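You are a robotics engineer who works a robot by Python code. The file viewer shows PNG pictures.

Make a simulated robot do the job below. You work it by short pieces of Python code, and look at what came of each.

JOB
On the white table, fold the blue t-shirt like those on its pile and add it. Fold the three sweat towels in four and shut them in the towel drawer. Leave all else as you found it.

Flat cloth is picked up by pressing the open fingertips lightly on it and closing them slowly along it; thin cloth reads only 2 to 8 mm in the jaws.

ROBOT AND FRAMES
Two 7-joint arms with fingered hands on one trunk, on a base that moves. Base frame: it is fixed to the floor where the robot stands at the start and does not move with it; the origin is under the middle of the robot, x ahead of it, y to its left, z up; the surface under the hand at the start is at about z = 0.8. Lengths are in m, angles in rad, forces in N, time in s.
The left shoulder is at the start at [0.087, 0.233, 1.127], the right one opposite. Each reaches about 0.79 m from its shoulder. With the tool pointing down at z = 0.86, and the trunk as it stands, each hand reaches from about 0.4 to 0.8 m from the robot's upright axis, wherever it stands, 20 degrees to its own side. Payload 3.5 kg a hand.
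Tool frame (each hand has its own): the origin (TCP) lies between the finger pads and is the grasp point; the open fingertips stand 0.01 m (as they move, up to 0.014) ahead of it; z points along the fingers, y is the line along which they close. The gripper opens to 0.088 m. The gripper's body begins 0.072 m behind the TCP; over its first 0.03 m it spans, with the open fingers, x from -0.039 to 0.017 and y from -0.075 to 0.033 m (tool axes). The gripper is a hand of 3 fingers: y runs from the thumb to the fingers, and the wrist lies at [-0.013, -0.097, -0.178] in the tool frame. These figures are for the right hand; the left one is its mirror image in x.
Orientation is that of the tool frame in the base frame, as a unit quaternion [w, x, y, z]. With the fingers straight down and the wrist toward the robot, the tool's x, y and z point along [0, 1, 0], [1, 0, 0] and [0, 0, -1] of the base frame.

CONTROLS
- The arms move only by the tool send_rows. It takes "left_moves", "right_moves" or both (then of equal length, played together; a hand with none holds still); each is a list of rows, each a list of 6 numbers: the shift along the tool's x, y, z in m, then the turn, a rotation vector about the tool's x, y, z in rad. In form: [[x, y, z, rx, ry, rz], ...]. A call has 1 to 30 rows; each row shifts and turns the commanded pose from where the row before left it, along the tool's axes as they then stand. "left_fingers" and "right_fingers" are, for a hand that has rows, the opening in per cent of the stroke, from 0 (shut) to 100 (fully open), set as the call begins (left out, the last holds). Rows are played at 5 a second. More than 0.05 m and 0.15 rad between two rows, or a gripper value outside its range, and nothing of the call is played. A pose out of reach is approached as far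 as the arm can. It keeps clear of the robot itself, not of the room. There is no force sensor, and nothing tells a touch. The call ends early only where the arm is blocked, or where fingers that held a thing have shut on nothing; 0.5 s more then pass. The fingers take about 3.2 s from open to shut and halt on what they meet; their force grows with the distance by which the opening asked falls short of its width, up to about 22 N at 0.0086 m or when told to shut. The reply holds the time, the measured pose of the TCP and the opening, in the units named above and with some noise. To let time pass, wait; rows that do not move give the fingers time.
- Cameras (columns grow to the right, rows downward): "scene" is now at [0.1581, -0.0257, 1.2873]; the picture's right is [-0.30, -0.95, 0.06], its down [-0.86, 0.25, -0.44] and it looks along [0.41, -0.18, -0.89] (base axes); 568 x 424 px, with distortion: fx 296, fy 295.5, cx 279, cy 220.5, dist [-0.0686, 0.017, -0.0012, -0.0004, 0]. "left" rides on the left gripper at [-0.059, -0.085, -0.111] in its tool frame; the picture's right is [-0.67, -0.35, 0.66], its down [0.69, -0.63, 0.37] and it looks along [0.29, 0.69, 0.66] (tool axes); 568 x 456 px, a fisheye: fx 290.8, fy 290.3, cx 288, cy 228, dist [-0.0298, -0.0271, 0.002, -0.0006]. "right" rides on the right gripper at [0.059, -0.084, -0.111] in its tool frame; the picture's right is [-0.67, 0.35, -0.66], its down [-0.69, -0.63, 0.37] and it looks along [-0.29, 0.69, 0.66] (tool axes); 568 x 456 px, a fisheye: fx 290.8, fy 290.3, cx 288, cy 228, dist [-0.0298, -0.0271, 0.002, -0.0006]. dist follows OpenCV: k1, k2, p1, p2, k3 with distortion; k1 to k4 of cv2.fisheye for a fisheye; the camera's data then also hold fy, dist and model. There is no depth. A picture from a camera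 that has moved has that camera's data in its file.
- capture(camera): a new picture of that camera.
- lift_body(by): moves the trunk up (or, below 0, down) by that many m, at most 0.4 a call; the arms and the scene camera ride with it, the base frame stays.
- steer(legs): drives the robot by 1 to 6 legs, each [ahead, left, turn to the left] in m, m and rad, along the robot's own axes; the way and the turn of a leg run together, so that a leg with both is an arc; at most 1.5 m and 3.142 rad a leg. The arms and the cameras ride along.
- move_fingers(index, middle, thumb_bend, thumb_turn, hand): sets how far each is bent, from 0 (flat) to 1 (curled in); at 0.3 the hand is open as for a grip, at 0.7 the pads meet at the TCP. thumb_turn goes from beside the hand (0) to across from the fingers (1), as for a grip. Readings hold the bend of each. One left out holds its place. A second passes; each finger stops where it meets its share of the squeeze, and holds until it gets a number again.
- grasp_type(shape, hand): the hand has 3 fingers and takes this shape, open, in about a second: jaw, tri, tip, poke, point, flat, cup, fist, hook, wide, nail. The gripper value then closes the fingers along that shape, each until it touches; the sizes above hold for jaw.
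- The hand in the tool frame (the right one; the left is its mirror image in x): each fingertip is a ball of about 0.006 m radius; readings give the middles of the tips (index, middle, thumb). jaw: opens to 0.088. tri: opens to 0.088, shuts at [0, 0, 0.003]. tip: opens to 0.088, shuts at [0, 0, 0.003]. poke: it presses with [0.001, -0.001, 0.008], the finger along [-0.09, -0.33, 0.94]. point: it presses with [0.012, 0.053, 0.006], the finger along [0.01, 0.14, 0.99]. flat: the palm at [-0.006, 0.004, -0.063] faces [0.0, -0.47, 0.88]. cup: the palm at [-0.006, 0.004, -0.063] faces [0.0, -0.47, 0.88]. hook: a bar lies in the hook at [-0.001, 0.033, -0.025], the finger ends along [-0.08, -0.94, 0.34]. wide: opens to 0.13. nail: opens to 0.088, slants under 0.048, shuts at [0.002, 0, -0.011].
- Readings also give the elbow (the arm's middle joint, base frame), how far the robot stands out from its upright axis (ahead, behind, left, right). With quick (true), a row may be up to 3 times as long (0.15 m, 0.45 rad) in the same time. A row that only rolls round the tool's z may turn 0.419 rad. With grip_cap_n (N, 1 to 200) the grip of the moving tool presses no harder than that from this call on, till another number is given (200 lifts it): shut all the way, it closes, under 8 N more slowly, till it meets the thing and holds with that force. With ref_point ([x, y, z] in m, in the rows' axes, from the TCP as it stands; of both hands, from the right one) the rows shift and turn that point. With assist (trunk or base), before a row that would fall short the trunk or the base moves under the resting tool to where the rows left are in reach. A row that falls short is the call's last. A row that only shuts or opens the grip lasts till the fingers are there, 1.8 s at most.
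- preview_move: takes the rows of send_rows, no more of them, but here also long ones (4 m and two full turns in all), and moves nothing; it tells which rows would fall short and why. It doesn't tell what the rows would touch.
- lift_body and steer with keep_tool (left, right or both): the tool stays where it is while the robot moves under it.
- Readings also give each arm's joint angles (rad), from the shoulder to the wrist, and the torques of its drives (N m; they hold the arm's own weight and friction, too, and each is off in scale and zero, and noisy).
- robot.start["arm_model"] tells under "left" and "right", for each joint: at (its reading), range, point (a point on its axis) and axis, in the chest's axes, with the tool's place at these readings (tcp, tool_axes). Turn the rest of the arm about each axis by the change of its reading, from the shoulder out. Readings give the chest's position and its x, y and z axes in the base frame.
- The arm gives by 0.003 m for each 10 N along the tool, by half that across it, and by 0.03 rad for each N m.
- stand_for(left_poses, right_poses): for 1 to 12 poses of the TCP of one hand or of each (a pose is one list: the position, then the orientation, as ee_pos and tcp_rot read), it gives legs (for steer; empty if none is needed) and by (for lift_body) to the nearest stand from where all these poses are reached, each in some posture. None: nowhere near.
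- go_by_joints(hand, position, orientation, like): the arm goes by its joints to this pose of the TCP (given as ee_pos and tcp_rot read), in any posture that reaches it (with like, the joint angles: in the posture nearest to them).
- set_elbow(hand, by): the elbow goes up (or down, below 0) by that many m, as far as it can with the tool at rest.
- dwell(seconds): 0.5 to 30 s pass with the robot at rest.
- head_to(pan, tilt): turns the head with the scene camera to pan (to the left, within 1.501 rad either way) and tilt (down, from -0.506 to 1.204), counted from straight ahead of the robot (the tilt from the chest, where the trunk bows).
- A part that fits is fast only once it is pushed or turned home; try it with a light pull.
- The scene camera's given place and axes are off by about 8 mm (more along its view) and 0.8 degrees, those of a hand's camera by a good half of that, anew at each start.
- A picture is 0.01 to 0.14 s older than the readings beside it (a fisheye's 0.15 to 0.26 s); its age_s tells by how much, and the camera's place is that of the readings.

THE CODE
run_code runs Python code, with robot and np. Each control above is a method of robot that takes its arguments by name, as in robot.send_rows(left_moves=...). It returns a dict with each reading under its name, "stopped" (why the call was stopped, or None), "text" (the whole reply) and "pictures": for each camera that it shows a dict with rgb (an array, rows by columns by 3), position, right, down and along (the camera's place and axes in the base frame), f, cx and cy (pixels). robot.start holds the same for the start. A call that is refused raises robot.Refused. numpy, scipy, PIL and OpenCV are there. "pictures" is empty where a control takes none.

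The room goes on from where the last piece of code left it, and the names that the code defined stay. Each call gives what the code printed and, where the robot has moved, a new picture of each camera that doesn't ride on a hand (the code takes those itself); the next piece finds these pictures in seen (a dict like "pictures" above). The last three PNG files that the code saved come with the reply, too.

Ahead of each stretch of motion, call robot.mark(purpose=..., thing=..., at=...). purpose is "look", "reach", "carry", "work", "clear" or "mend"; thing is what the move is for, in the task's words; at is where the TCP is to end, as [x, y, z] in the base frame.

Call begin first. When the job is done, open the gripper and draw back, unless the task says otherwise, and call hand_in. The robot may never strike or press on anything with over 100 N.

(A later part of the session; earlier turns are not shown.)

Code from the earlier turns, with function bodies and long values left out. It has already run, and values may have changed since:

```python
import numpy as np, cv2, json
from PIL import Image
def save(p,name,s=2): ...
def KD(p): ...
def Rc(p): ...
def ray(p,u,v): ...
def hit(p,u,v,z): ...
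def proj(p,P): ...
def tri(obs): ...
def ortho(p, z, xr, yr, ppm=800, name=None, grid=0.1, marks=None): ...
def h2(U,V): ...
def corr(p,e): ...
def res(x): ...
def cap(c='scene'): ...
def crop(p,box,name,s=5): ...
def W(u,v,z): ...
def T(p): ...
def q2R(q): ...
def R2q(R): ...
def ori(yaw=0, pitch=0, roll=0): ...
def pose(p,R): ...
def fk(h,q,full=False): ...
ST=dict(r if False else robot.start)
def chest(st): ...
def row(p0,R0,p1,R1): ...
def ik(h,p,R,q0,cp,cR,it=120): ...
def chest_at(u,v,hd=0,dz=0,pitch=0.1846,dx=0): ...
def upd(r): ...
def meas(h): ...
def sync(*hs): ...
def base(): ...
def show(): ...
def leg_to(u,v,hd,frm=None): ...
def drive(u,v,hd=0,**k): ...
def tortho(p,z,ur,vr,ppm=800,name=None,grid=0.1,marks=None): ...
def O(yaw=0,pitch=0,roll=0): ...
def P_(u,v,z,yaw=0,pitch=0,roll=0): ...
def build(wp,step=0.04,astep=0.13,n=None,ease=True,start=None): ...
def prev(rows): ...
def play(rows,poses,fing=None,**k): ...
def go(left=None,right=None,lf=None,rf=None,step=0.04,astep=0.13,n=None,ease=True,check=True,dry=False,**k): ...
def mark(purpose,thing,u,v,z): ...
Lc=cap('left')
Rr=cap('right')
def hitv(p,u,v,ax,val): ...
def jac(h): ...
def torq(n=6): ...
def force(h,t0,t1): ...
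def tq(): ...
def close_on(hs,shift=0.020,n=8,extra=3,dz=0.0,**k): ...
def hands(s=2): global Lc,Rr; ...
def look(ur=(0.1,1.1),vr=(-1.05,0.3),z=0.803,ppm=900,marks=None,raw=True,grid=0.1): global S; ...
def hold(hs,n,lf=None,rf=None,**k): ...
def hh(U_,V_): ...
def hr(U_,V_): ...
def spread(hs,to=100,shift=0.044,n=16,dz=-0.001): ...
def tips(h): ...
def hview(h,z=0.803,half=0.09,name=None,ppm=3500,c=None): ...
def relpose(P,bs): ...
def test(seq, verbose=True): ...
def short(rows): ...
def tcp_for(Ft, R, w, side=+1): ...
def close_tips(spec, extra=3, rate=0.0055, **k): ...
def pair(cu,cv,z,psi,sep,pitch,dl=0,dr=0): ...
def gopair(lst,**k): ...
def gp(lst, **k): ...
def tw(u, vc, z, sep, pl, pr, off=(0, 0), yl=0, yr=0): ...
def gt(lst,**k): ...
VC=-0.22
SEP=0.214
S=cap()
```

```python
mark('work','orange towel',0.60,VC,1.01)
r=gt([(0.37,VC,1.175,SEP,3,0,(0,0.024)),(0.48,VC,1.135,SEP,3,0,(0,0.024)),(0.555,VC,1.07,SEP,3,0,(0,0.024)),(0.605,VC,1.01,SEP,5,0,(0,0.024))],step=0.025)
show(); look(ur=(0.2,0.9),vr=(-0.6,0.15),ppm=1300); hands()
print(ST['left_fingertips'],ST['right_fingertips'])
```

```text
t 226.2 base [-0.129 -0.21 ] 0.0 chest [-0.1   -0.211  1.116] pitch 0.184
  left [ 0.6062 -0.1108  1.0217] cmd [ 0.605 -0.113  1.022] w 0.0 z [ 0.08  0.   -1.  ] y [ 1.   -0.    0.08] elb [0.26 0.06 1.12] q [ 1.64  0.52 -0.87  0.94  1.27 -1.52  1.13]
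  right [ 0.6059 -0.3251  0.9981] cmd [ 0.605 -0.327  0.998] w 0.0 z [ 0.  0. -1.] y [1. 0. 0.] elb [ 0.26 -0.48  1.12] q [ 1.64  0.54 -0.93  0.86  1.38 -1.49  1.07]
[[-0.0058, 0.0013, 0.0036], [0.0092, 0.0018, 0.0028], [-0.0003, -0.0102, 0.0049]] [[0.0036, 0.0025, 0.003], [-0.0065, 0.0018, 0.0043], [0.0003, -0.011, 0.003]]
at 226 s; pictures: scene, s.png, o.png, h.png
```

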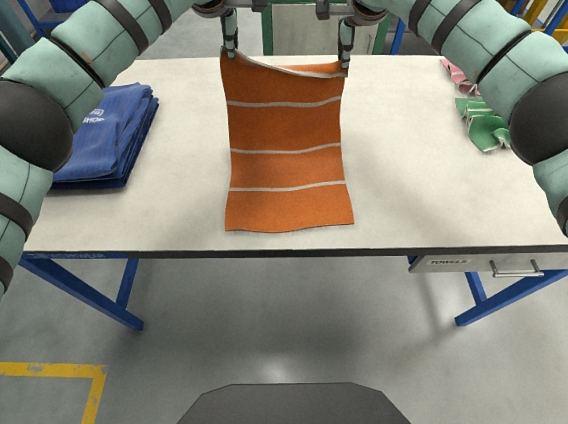

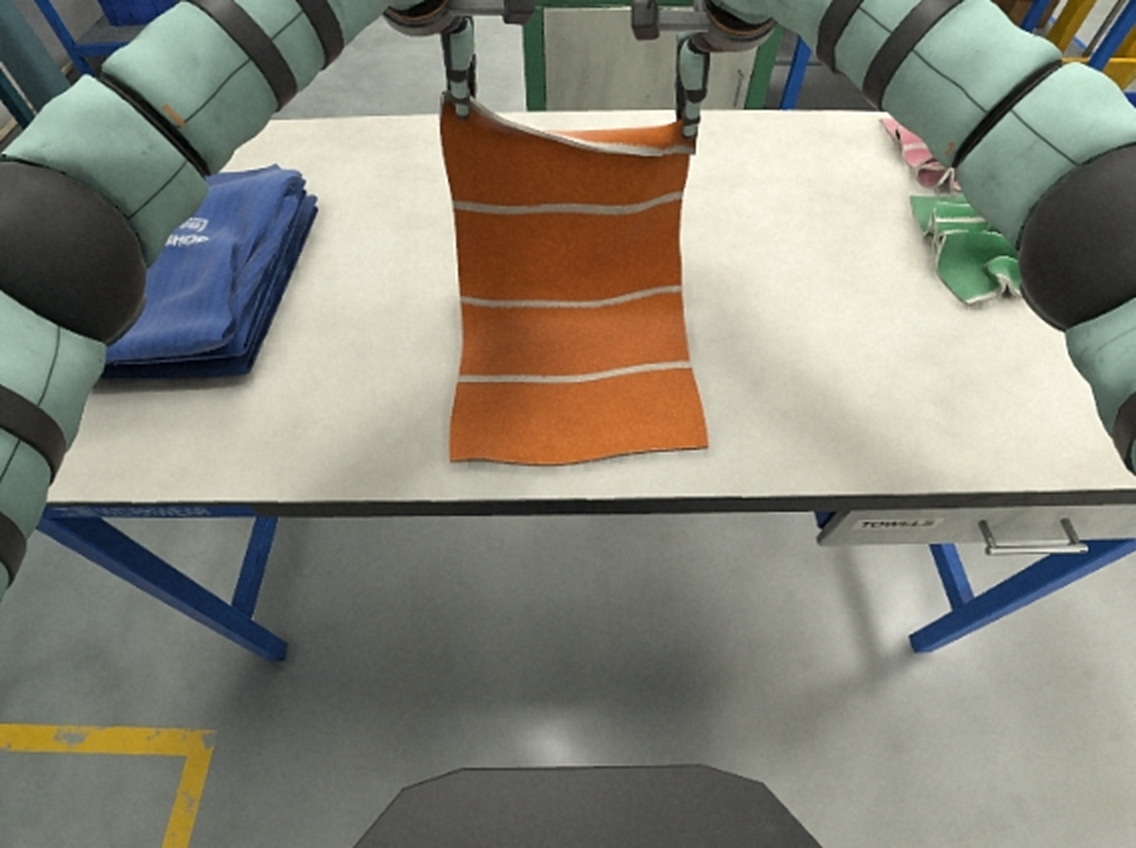

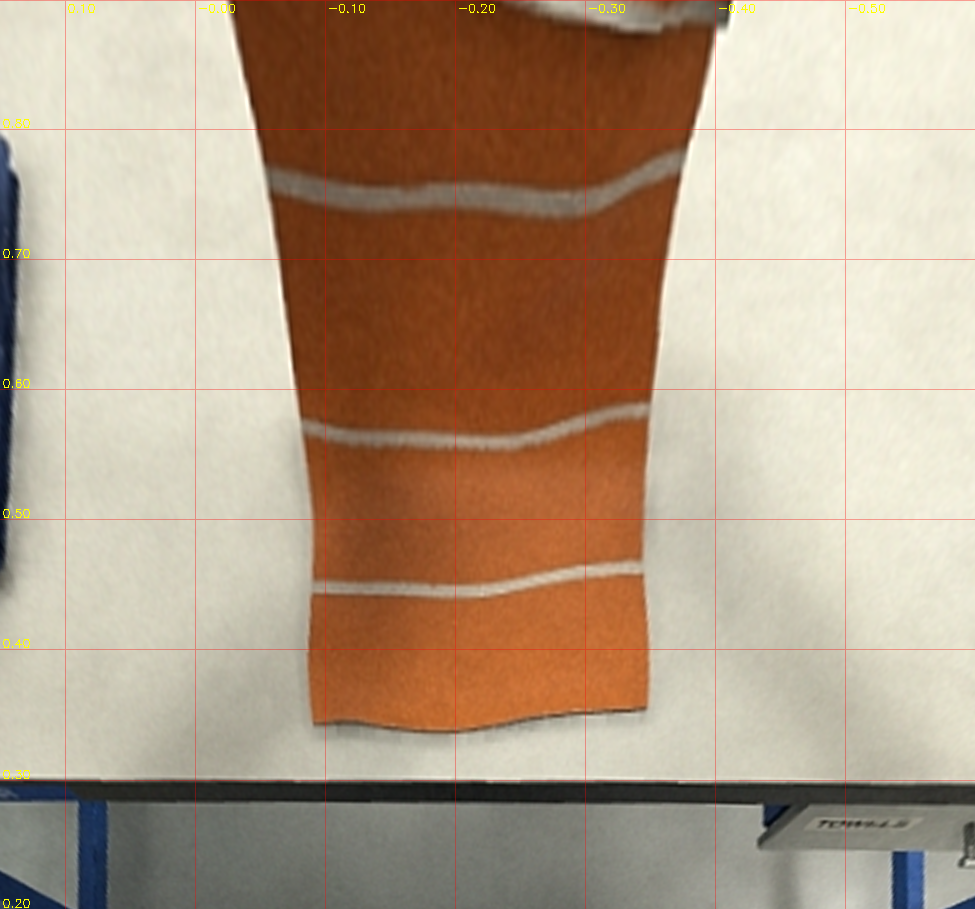

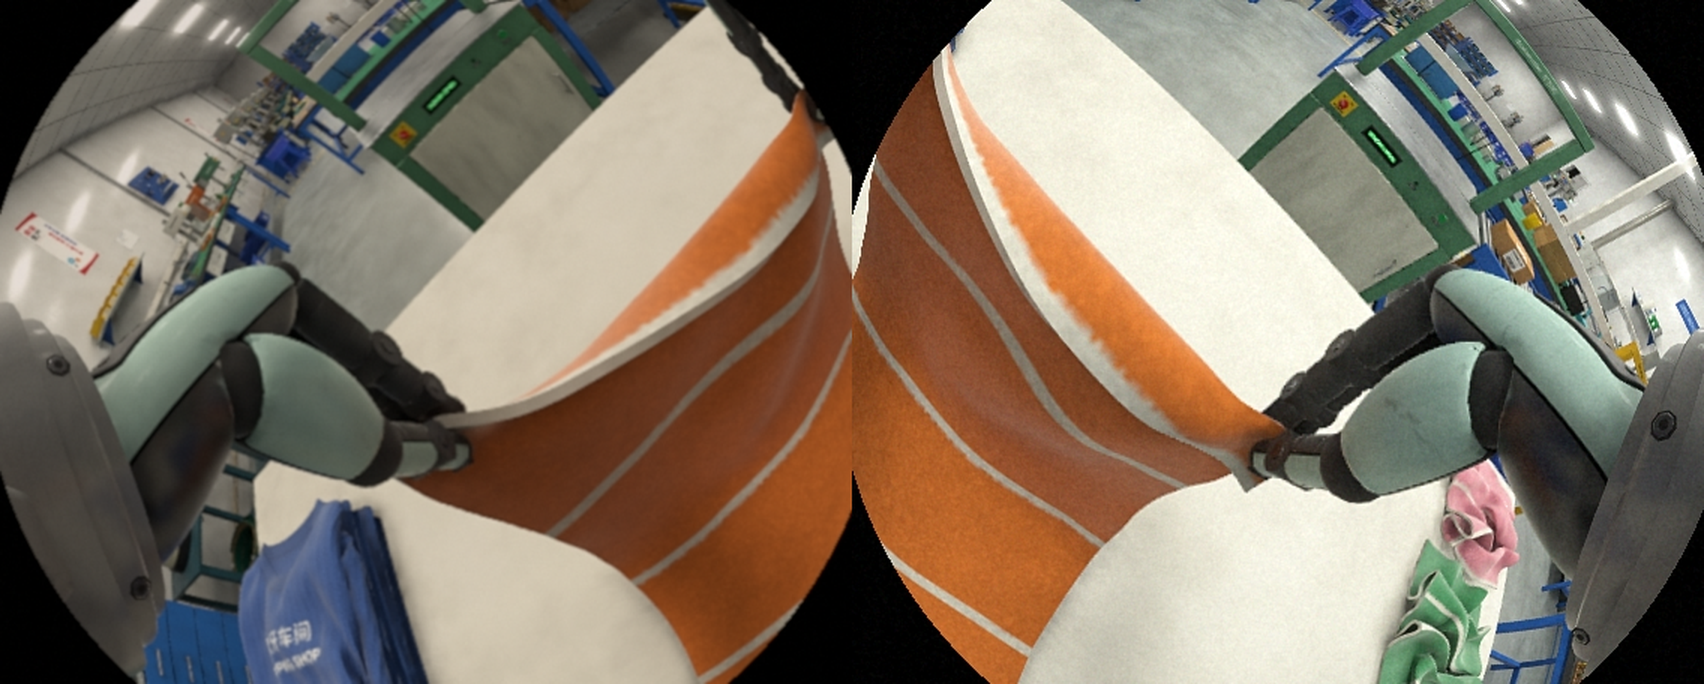

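```python
vl,vr=-0.112,-0.327
mark('work','orange towel',0.39,VC,0.835)
r=go(left=[P_(0.56,vl,1.003,0,8),P_(0.495,vl,0.948,0,18),P_(0.43,vl,0.885,0,27),P_(0.385,vl,0.838,0,30)],
     right=[P_(0.568,vr,0.982,0,2),P_(0.515,vr,0.932,0,8),P_(0.458,vr,0.878,0,12),P_(0.418,vr,0.836,0,12)],step=0.022)
show(); look(ur=(0.25,0.7),vr=(-0.5,0.05),ppm=2000,z=0.808); hands()
print(ST['left_fingertips'],ST['right_fingertips'])
```

```text
t 230.7 base [-0.129 -0.21 ] 0.0 chest [-0.101 -0.211  1.116] pitch 0.182
  left [ 0.3854 -0.1103  0.8388] cmd [ 0.385 -0.112  0.838] w 0.0 z [ 0.5   0.   -0.87] y [0.87 0.   0.5 ] elb [0.15 0.18 0.95] q [ 0.9   0.77 -1.15  2.14  0.33 -1.78  2.04]
  right [ 0.4188 -0.3254  0.8363] cmd [ 0.418 -0.327  0.836] w 0.0 z [ 0.21 -0.   -0.98] y [ 0.98 -0.    0.21] elb [ 0.18 -0.61  1.  ] q [ 1.07  0.83 -1.08  1.98  0.82 -1.66  1.88]
[[-0.0051, 0.0026, 0.0024], [0.0091, 0.003, 0.0028], [0.0001, -0.01, 0.0044]] [[0.0036, 0.0025, 0.003], [-0.0065, 0.0018, 0.0043], [0.0003, -0.011, 0.003]]
at 231 s; pictures: scene, s.png, o.png, h.png
```

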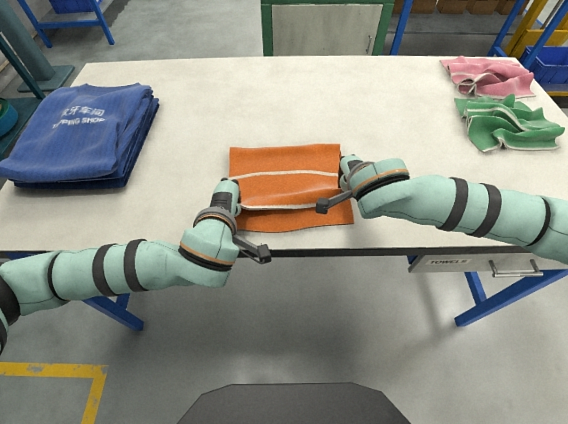

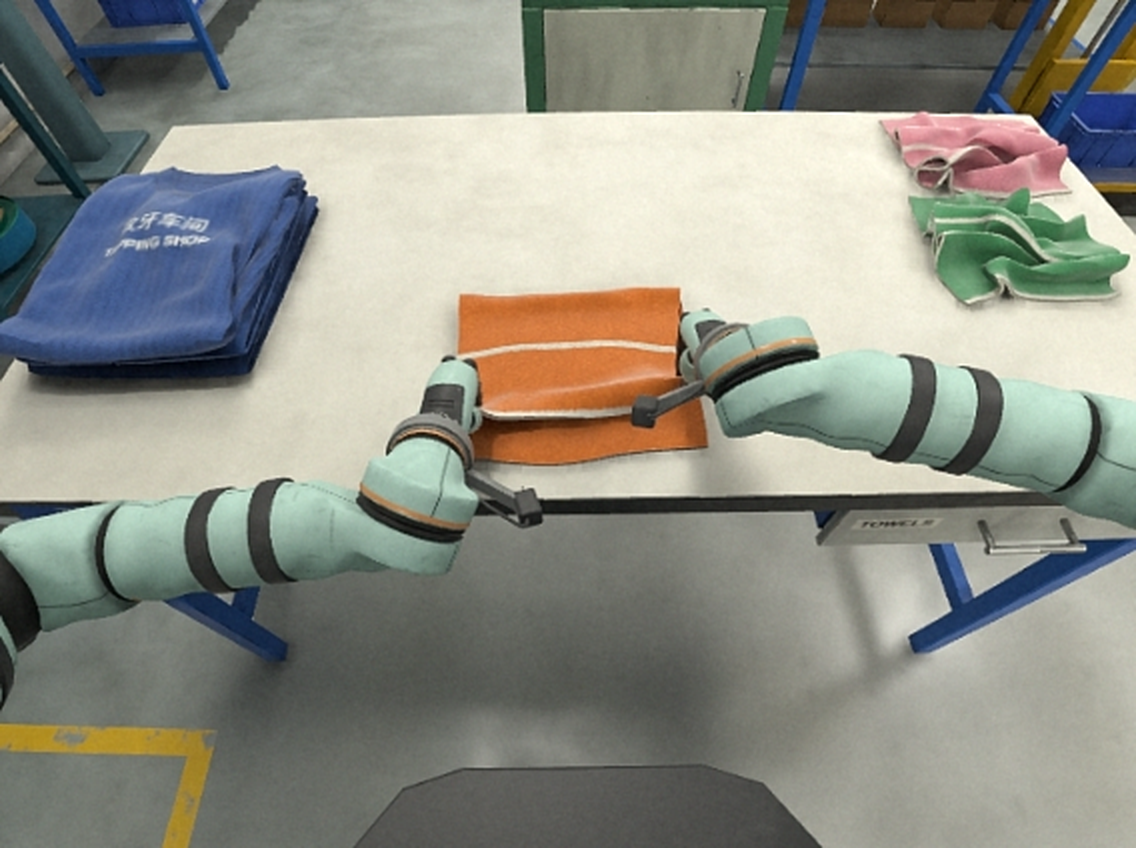

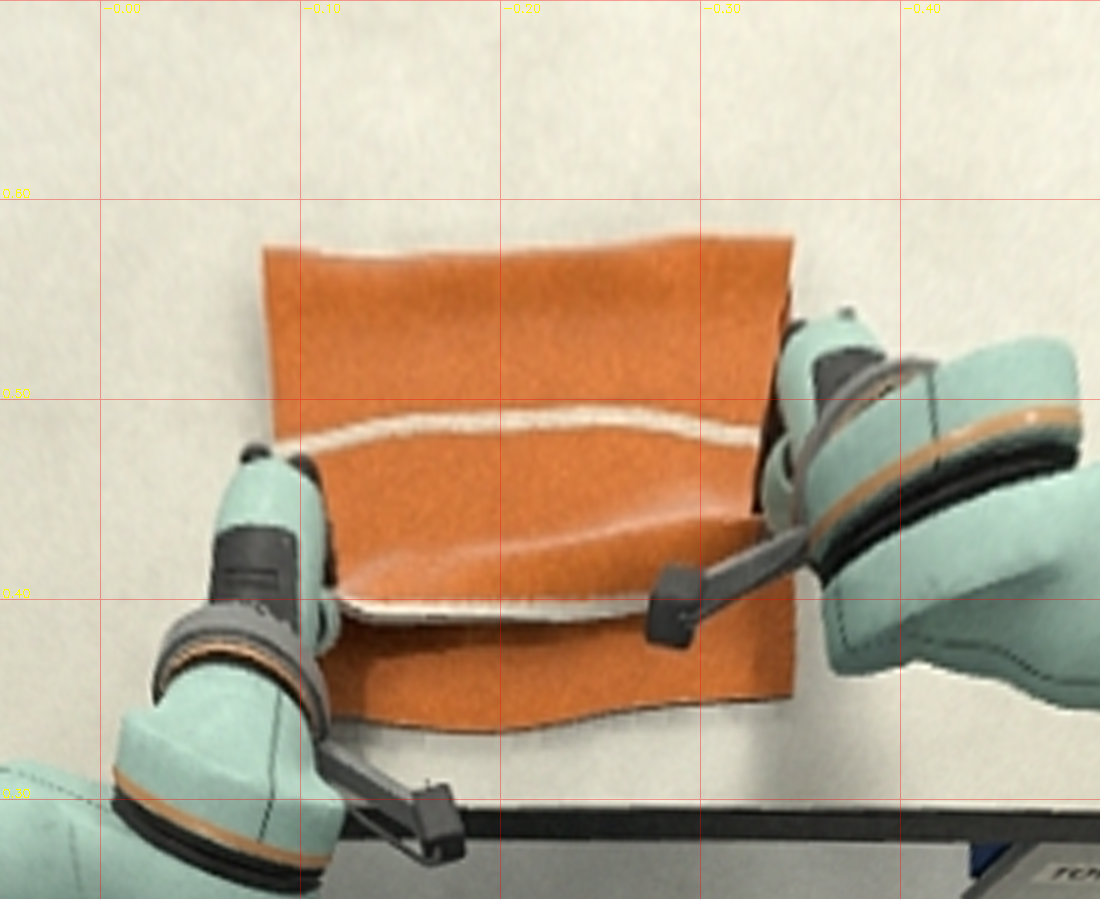

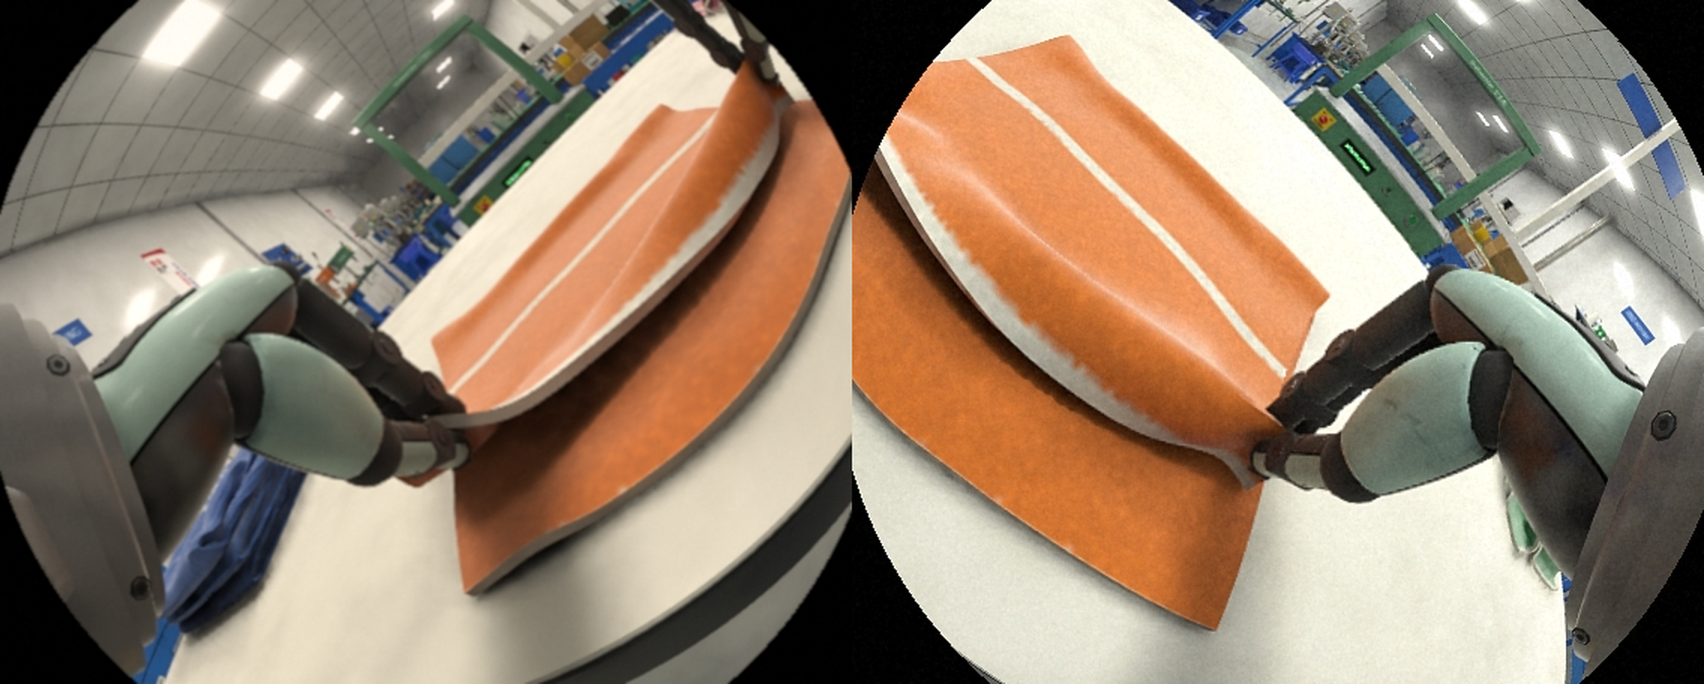

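```python
for bs in [(0.0,-0.28,0),(0.03,-0.30,0),(0.05,-0.30,0),(0.03,-0.27,-15),(0.03,-0.22,-15),(0.0,-0.22,-20),(0.03,-0.33,0)]:
    seq=[(bs,P_(0.50,-0.28,0.93,-20,-10),P_(0.42,-0.43,0.90,60,20)),
         (bs,P_(0.55,-0.33,0.815,-30,-35),P_(0.45,-0.40,0.83,90,30)),
         (bs,P_(0.54,-0.32,0.88,-45,-30),P_(0.37,-0.33,0.815,90,30)),
         (bs,P_(0.54,-0.22,0.91,-90,0),P_(0.37,-0.22,0.91,90,-5)),
         (bs,P_(0.54,-0.11,0.83,-120,28),P_(0.37,-0.11,0.83,90,-40))]
    print(bs,short(seq))
```

```text
(0.0, -0.28, 0) right hand would fall short: row 5 (row 5: the arm would meet the other arm; short by 0.007 m and 0.035 r
(0.03, -0.3, 0) right hand would fall short: row 5 (row 5: the arm would meet the robot's body; short by 0.009 m and 0.03
(0.05, -0.3, 0) right hand would fall short: row 5 (row 5: the arm would meet the robot's body; short by 0.009 m and 0.03
(0.03, -0.27, -15) right hand would fall short: row 5 (row 5: the arm would meet the robot's body; short by 0.046 m and 0.20
(0.03, -0.22, -15) right hand would fall short: row 5 (row 5: the arm would meet the robot's body; short by 0.018 m and 0.08
(0.0, -0.22, -20) right hand would fall short: row 5 (row 5: the arm would meet the robot's body; short by 0.044 m and 0.19
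(0.03, -0.33, 0) left hand would fall short: row 5 (row 5: joint 5 at its end (1 is at the shoulder); short by 0.004 m and | right hand would fall short: row 5 (row 5: the arm would meet the robot's body; short by 0.027 m and 0.12
at 231 s; pictures: scene
```

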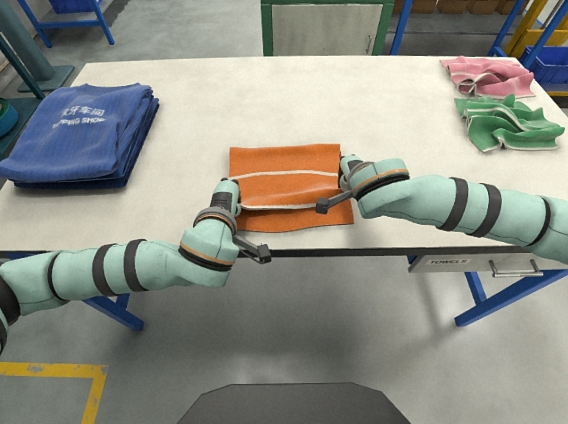

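```python
for bs in [(-0.129,-0.21,0),(-0.08,-0.25,0),(-0.05,-0.25,0),(-0.03,-0.25,0),(0.0,-0.23,0),(-0.03,-0.28,0),(-0.03,-0.21,0)]:
    seq=[(bs,P_(0.50,-0.28,0.93,-20,-10),P_(0.42,-0.43,0.90,60,20)),
         (bs,P_(0.55,-0.33,0.815,-30,-35),P_(0.45,-0.40,0.83,90,30)),
         (bs,P_(0.54,-0.32,0.88,-45,-30),P_(0.37,-0.33,0.815,90,30)),
         (bs,P_(0.54,-0.22,0.91,-90,0),P_(0.37,-0.22,0.91,90,-5)),
         (bs,P_(0.54,-0.11,0.83,-115,28),P_(0.37,-0.11,0.83,90,-33))]
    print(bs,short(seq))
```

```text
(-0.129, -0.21, 0) left hand would fall short: row 2, 3, 4, 5 (row 2: the arm is stretched; short by 0.106 m and 0.367 rad;  | right hand would fall short: row 5 (row 5: the arm would meet the other arm; short by 0.046 m and 0.175 r
(-0.08, -0.25, 0) left hand would fall short: row 2, 3, 4, 5 (row 2: the arm is stretched; short by 0.054 m and 0.192 rad;  | right hand would fall short: row 5 (row 5: the arm would meet the other arm; short by 0.008 m and 0.035 r
(-0.05, -0.25, 0) left hand would fall short: row 2, 3, 5 (row 2: the arm is stretched; short by 0.034 m and 0.122 rad; the
(-0.03, -0.25, 0) left hand would fall short: row 2, 3, 5 (row 2: the arm is stretched; short by 0.02 m and 0.07 rad; the l
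(0.0, -0.23, 0) left hand would fall short: row 2 (row 2: the arm is stretched; short by 0.01 m and 0.035 rad; another po
(-0.03, -0.28, 0) left hand would fall short: row 2, 5 (row 2: the arm is stretched; short by 0.009 m and 0.035 rad; the la | right hand would fall short: row 5 (row 5: the arm would meet the other arm; short by 0.004 m and 0.017 r
(-0.03, -0.21, 0) left hand would fall short: row 2, 3, 5 (row 2: the arm is stretched; short by 0.038 m and 0.14 rad; the
at 231 s; pictures: scene
```

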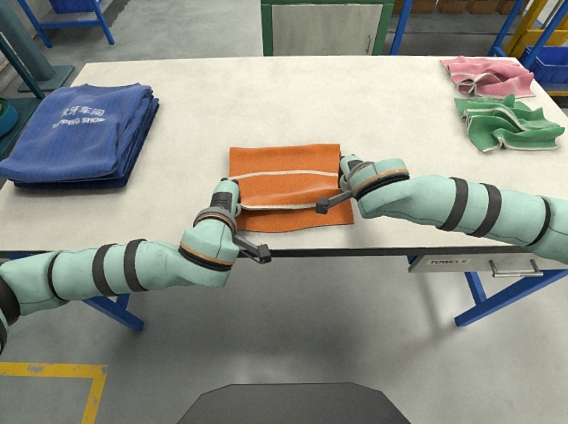

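```python
for bs in [(0.02,-0.26,0),(0.02,-0.24,0),(0.04,-0.24,0),(0.04,-0.21,0),(0.01,-0.27,0),(0.03,-0.27,5)]:
    seq=[(bs,P_(0.50,-0.28,0.93,-20,-10),P_(0.42,-0.43,0.90,60,20)),
         (bs,P_(0.55,-0.33,0.815,-30,-35),P_(0.45,-0.40,0.83,90,30)),
         (bs,P_(0.54,-0.32,0.88,-45,-30),P_(0.37,-0.33,0.815,90,30)),
         (bs,P_(0.54,-0.22,0.91,-90,0),P_(0.37,-0.22,0.91,90,-5)),
         (bs,P_(0.54,-0.11,0.83,-115,28),P_(0.37,-0.11,0.83,90,-35))]
    print(bs,short(seq))
```

```text
(0.02, -0.26, 0) every row is in reach
(0.02, -0.24, 0) every row is in reach
(0.04, -0.24, 0) every row is in reach
(0.04, -0.21, 0) every row is in reach
(0.01, -0.27, 0) every row is in reach
(0.03, -0.27, 5) every row is in reach
at 231 s; pictures: scene
```

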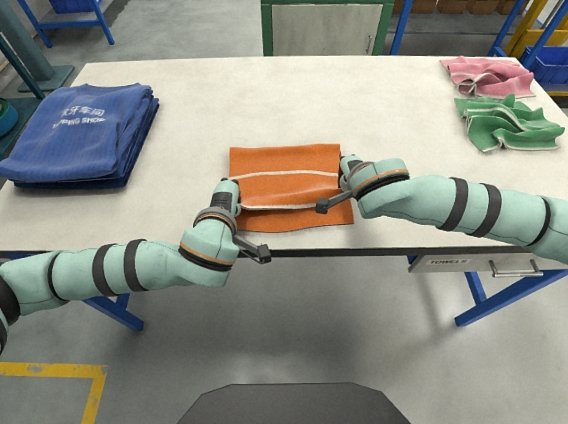

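```python
mark('work','orange towel',0.378,VC,0.822)
r=go(left=[P_(0.361,-0.112,0.823,0,30)],right=[P_(0.393,-0.329,0.821,0,10)],n=5)
mark('clear','orange towel',0.35,VC,0.92)
r=go(left=[P_(0.354,-0.112,0.831,0,30)],right=[P_(0.383,-0.329,0.823,0,8)],lf=45,rf=50,n=8,ease=False)
r=go(left=[P_(0.335,-0.112,0.848,0,30),P_(0.325,-0.14,0.93,-10,10)],right=[P_(0.376,-0.333,0.845,0,8),P_(0.345,-0.39,0.92,30,12)],step=0.03)
show(); look(ur=(0.25,0.7),vr=(-0.5,0.05),ppm=2000,z=0.808); hands()
```

```text
t 236.0 base [-0.129 -0.21 ] 0.0 chest [-0.102 -0.212  1.116] pitch 0.182
  left [ 0.3252 -0.1386  0.93  ] cmd [ 0.325 -0.14   0.93 ] w 0.0388 z [ 0.17 -0.03 -0.99] y [ 0.97 -0.17  0.17] elb [0.18 0.16 0.98] q [ 1.03  0.7  -0.8   2.35  1.25 -2.23  1.96]
  right [ 0.3457 -0.3891  0.9201] cmd [ 0.345 -0.39   0.92 ] w 0.0438 z [ 0.18  0.1  -0.98] y [0.85 0.49 0.2 ] elb [ 0.1  -0.72  1.1 ] q [ 1.    1.4  -0.91  2.33  1.09 -1.01  1.17]
at 236 s; pictures: scene, s.png, o.png, h.png
```

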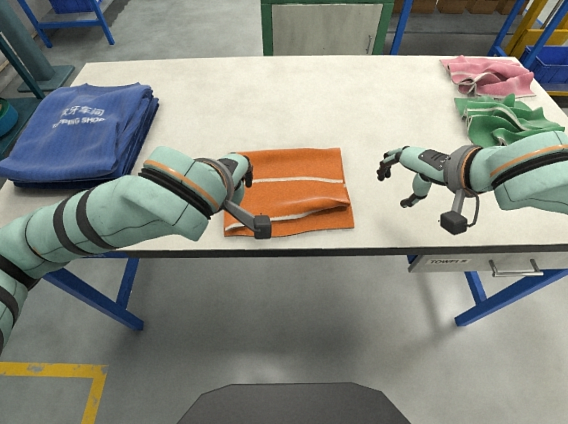

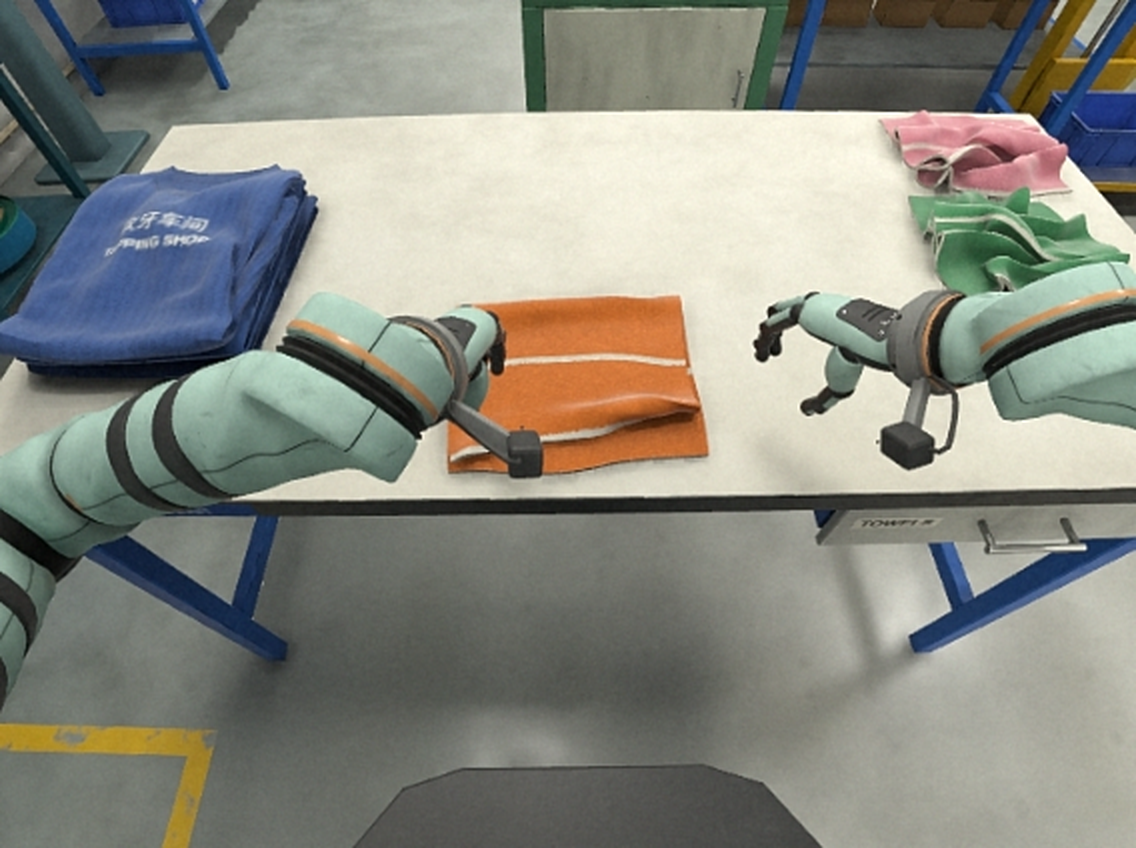

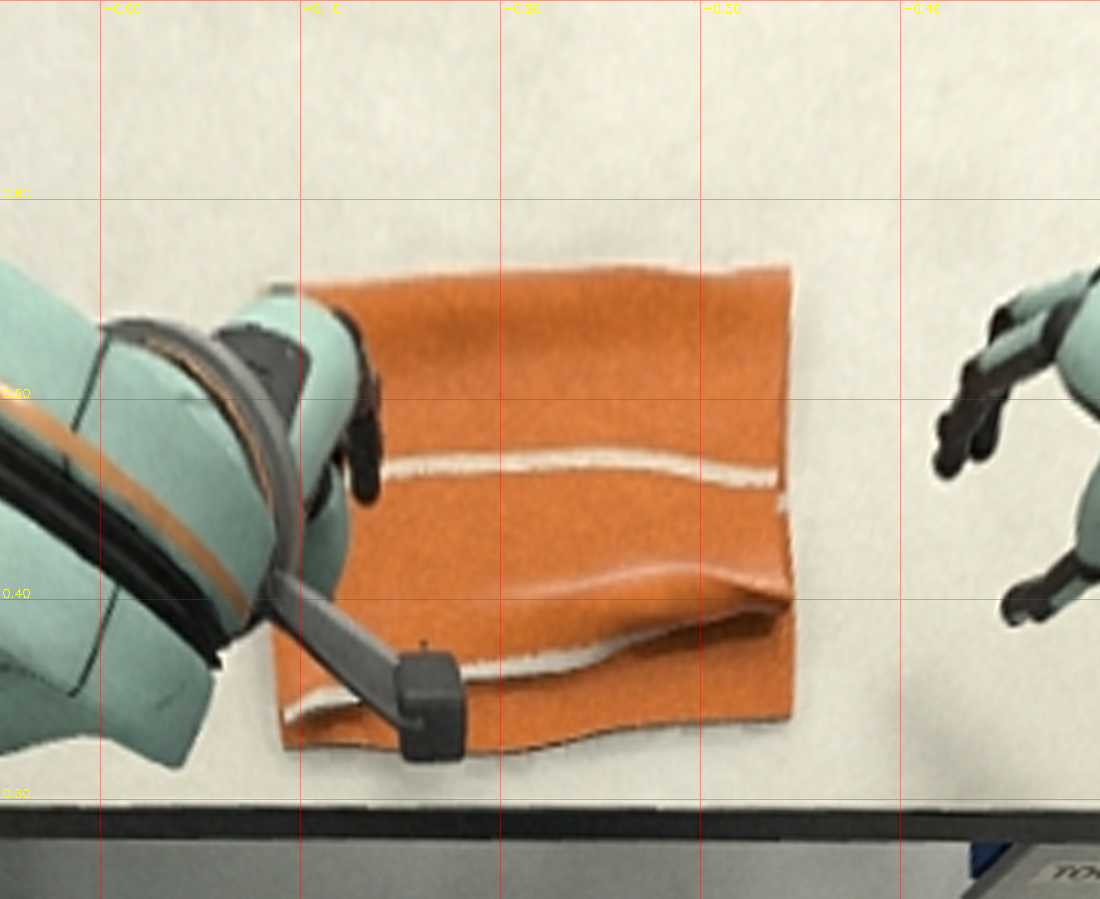

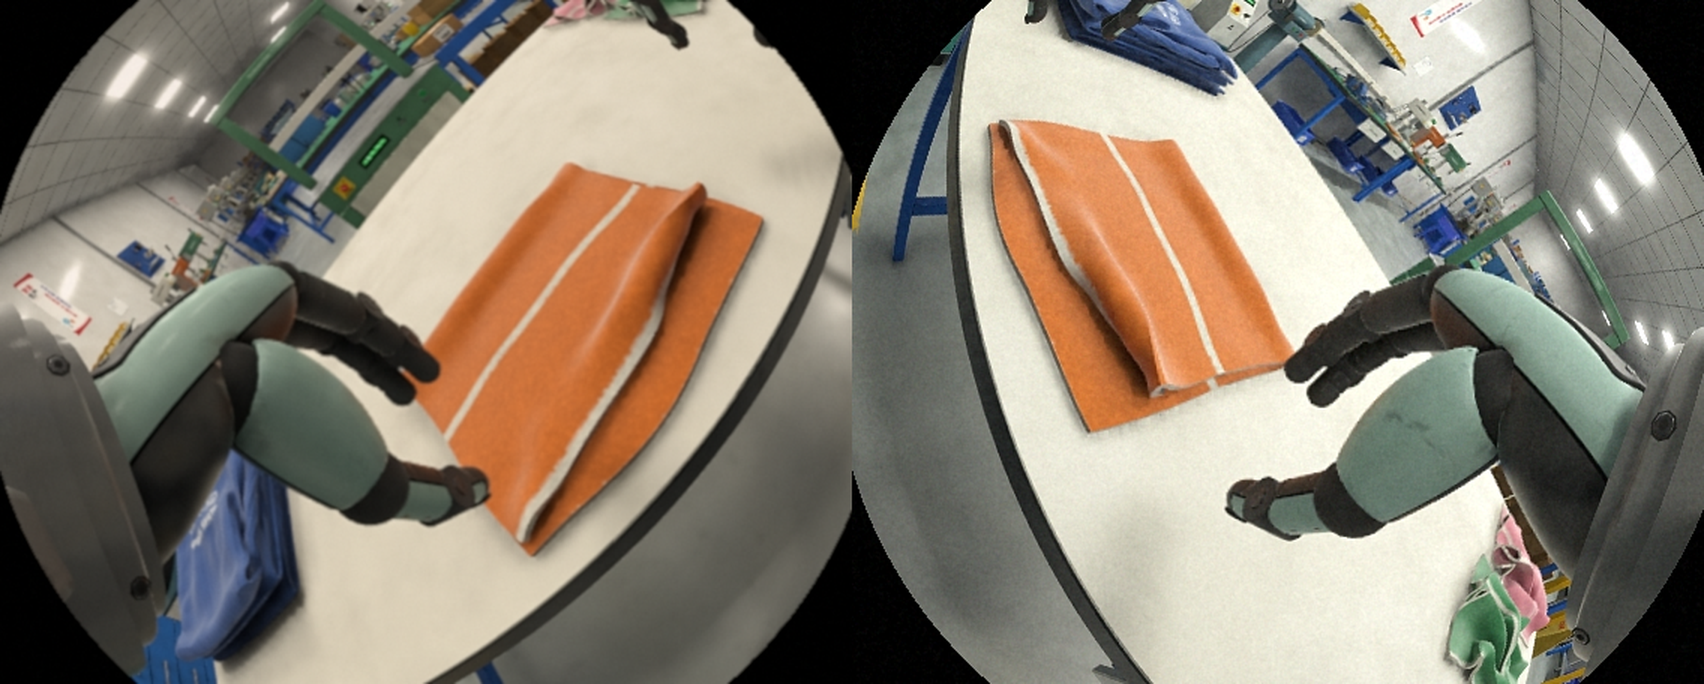

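```python
def zoom(p,x0,y0,x1,y1,name,s=8):
    im=Image.fromarray(p['rgb']).crop((x0,y0,x1,y1)); im.resize((im.width*s,im.height*s),Image.BICUBIC).save(name)
zoom(Rr,140,190,310,300,'a.png',7); zoom(Lc,400,100,520,240,'b.png',7); zoom(S,290,175,370,240,'c.png',12)
```

```text
at 236 s; pictures: a.png, b.png, c.png
```

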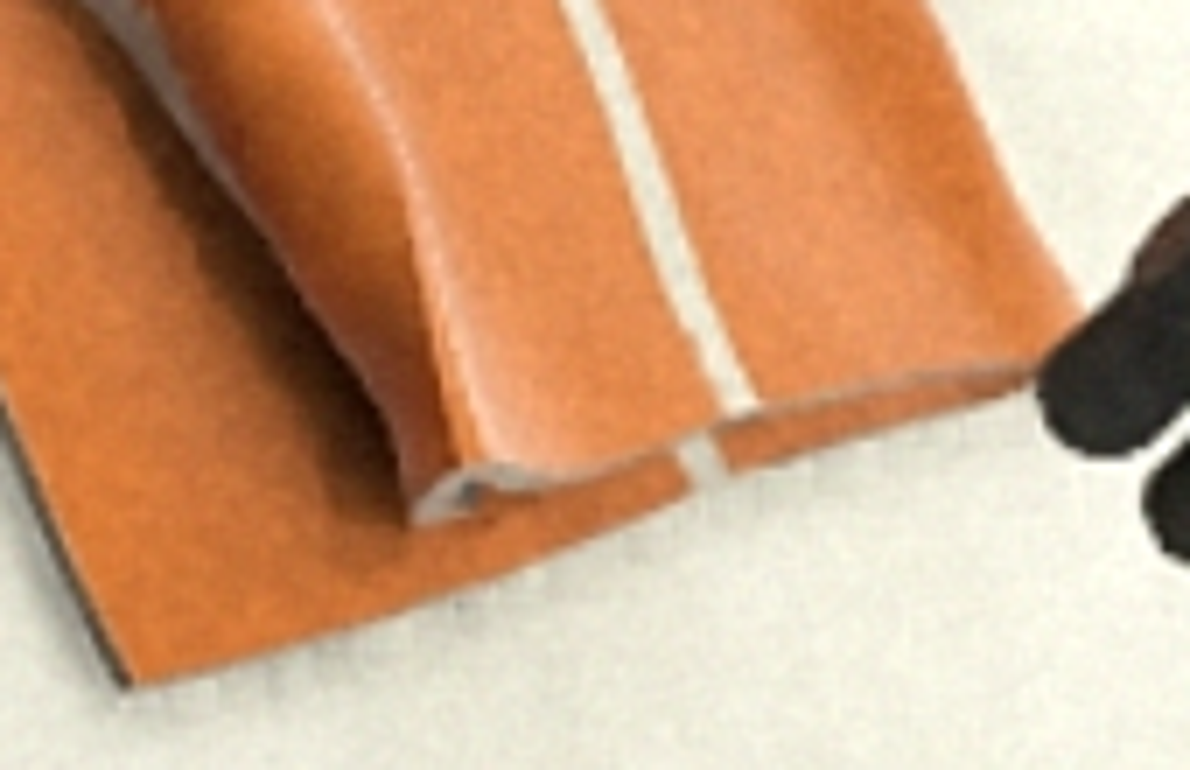

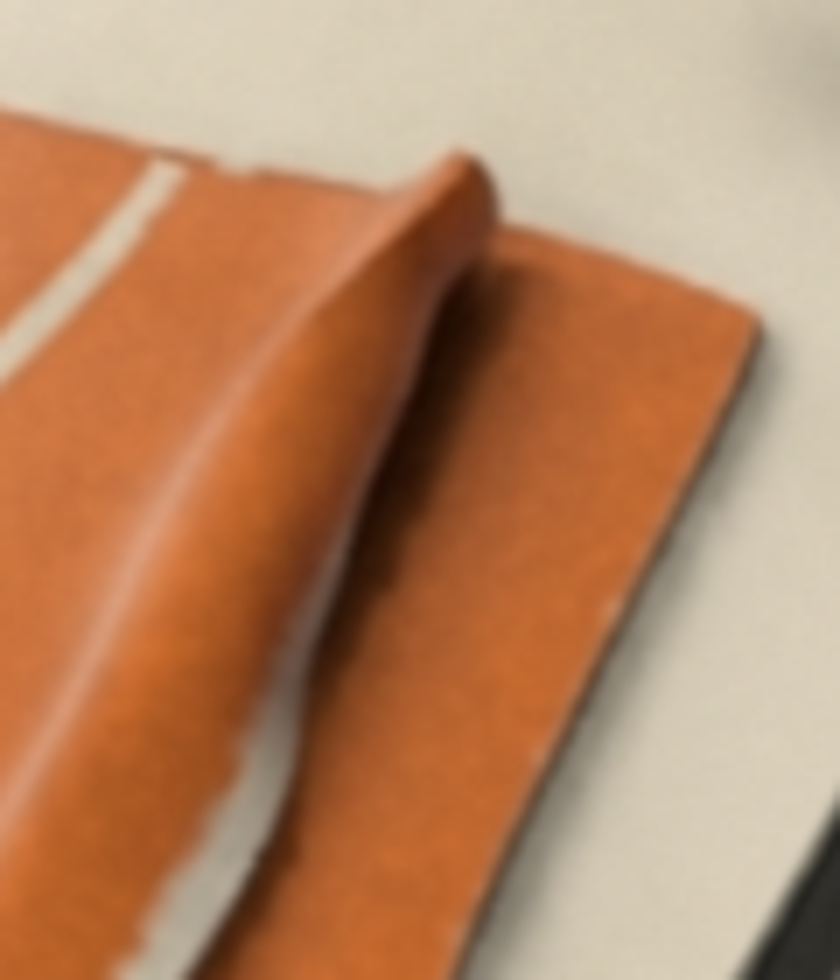

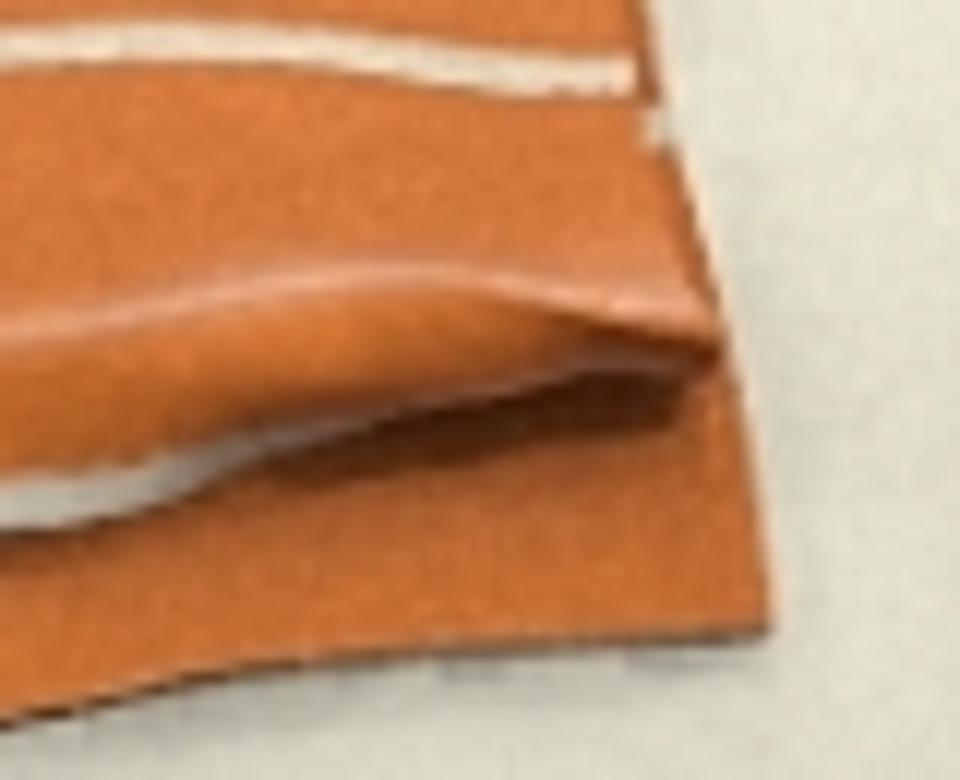

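```python
crop(Rr,(80,70,240,300),'a.png',5); crop(Lc,(330,110,520,380),'b.png',4)
```

```text
at 236 s; pictures: a.png, b.png
```

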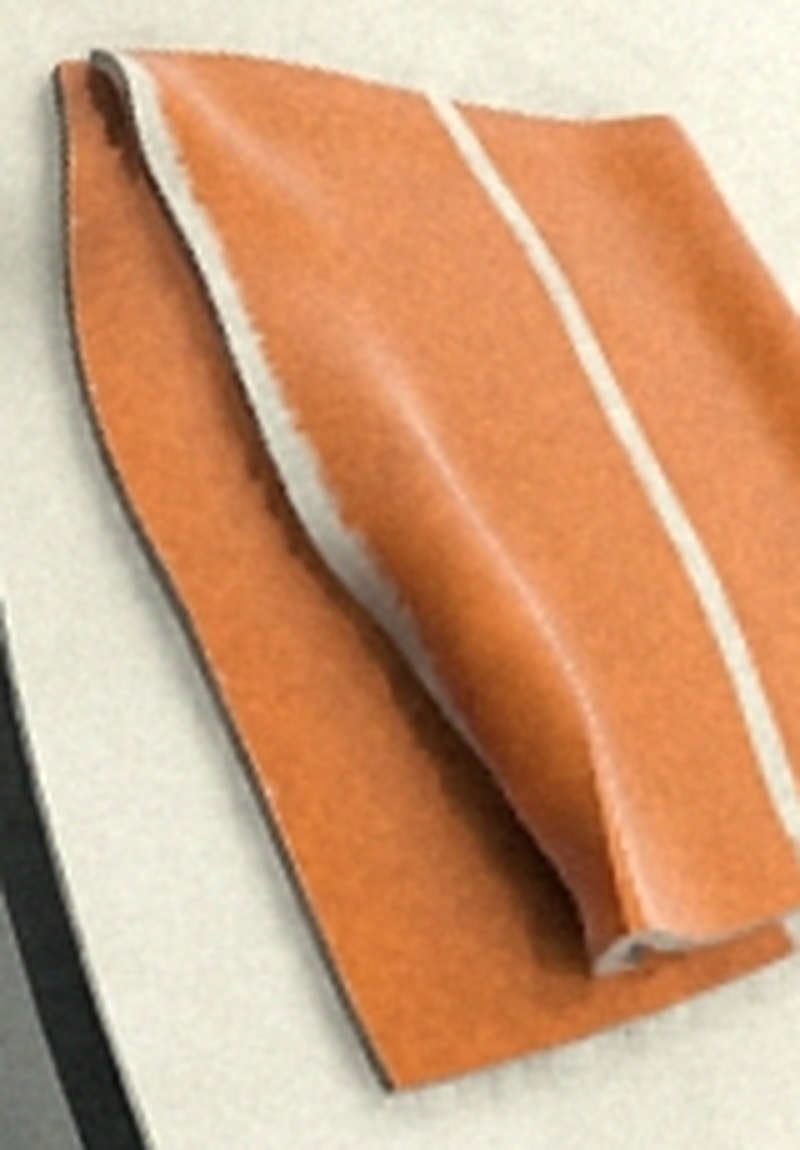

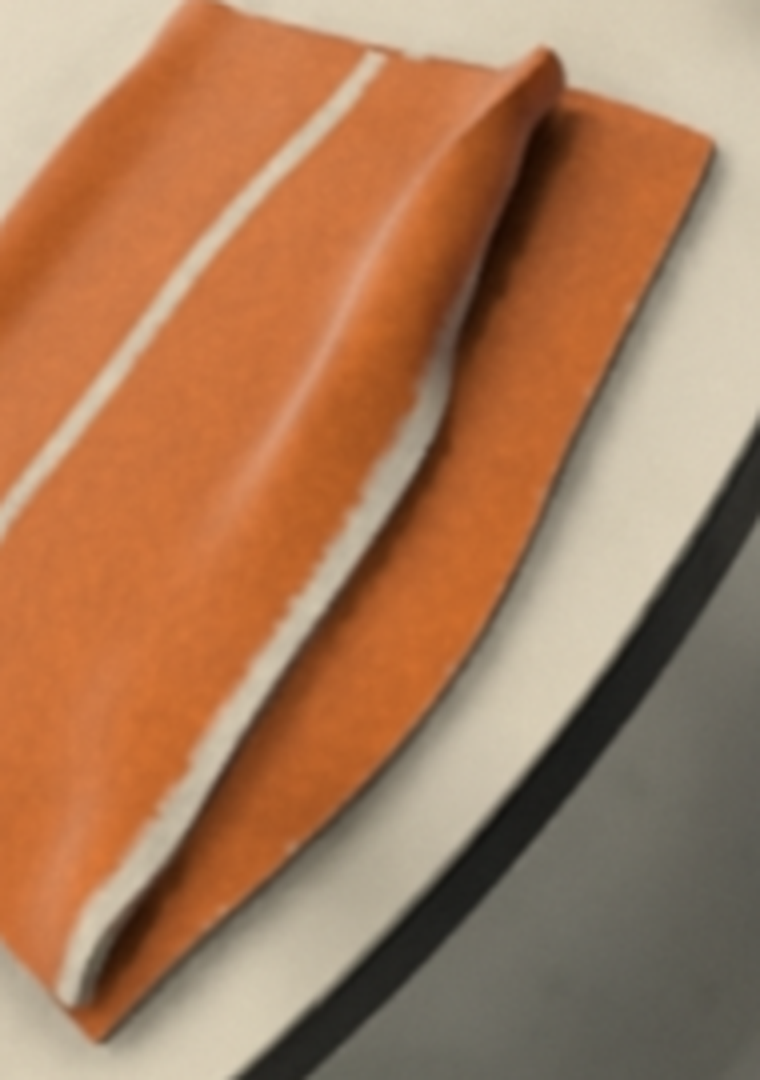

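```python
def za(U,V,x0,y0,s): return (x0+(U+.5)/s-.5,y0+(V+.5)/s-.5)
A=lambda U,V:(Rr,*za(U,V,80,70,5)); B=lambda U,V:(Lc,*za(U,V,330,110,4))
for n,a,b in [('corner',(595,972),(558,100)),('ridge',(640,932),(545,47)),('lowR',(397,1088),(714,143)),('lowL',(58,68),(102,1040)),('topL',(95,55),(72,1002)),('stripeR',(800,845),(378,52))]:
    X,e=tri([A(*a),B(*b)]); print(n,T(X).round(4),np.round(e,4))
for n,a,b in [('stripeR',hr(1219,373),hh(636,186)),('creaseR',hr(1293,355),hh(571,164))]:
    X,e=tri([(Rr,*a),(Lc,*b)]); print(n,T(X).round(4),np.round(e,4))
print(T(np.array(Rr['position'])),T(np.array(Lc['position'])),T(np.array(S['position'])))
```

```text
corner [ 0.3911 -0.3389  0.8107] [0.0012 0.0012]
ridge [ 0.3872 -0.3395  0.8308] [0.0012 0.0012]
lowR [ 0.3451 -0.3472  0.8048] [0.0006 0.0006]
lowL [ 0.3296 -0.0905  0.8038] [0.0001 0.0001]
topL [ 0.3381 -0.0926  0.8106] [0.0007 0.0007]
stripeR [ 0.445  -0.3283  0.8234] [0.002 0.002]
stripeR [ 0.4599 -0.3361  0.8101] [0.0017 0.0017]
creaseR [ 0.5476 -0.3408  0.8173] [0. 0.]
[ 0.2241 -0.3901  1.0094] [ 0.2138 -0.1825  1.0262] [ 0.0349 -0.2031  1.2998]
at 236 s; pictures: none, as the robot has not moved
```

```python
mark('reach','orange towel',0.55,-0.315,0.85)
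r=drive(0.02,-0.25,0)
show()
RL=O(-25,-35); RR=O(90,0)
pl=tcp_for((0.575,-0.327,0.835),RL,0.039); pr=tcp_for((0.387,-0.328,0.862),RR,0.044)
print(T(pl[0]),T(pr[0]))
go(left=[P_(0.53,-0.26,0.90,-20,-18),pl],right=[P_(0.43,-0.40,0.90,65,5),pr],dry=True)
```

```text
t 238.0 base [ 0.019 -0.25 ] 0.004 chest [ 0.047 -0.251  1.116] pitch 0.182
  left [ 0.4734 -0.1775  0.9306] cmd [ 0.4734 -0.1775  0.9306] w 0.0388 z [ 0.17 -0.03 -0.98] y [ 0.97 -0.17  0.17] elb [0.33 0.12 0.98] q [ 1.03  0.7  -0.8   2.35  1.25 -2.23  1.96]
  right [ 0.4942 -0.4277  0.9201] cmd [ 0.4942 -0.4277  0.9201] w 0.0438 z [ 0.18  0.1  -0.98] y [0.85 0.49 0.21] elb [ 0.24 -0.75  1.1 ] q [ 1.    1.4  -0.9   2.33  1.08 -1.01  1.17]
[ 0.5576 -0.3189  0.8521] [ 0.387 -0.356  0.865]
11 every row is in reach
at 238 s; pictures: scene
```

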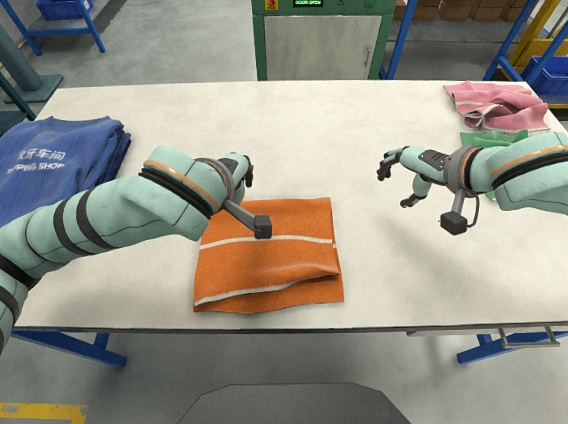

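```python
S_a=S; S_b=cap(); R_b=cap('right')
r=go(left=[P_(0.53,-0.26,0.90,-20,-18),pl],right=[P_(0.43,-0.40,0.90,65,5),pr],lf=44)
show(); look(ur=(0.25,0.7),vr=(-0.5,0.05),ppm=2000,z=0.808); hands()
```

```text
t 240.8 base [ 0.019 -0.25 ] 0.004 chest [ 0.047 -0.251  1.116] pitch 0.183
  left [ 0.558  -0.3192  0.852 ] cmd [ 0.5576 -0.3189  0.8521] w 0.0389 z [-0.52  0.24 -0.82] y [ 0.74 -0.34 -0.58] elb [ 0.38 -0.11  1.04] q [ 1.51  0.03 -0.82  0.75  1.62 -2.    1.11]
  right [ 0.3867 -0.3558  0.8647] cmd [ 0.387 -0.356  0.865] w 0.0438 z [ 0.  0. -1.] y [-0.  1.  0.] elb [ 0.29 -0.72  1.08] q [ 1.15  1.21 -1.13  2.26  1.82 -1.   -0.09]
at 241 s; pictures: scene, s.png, o.png, h.png
```

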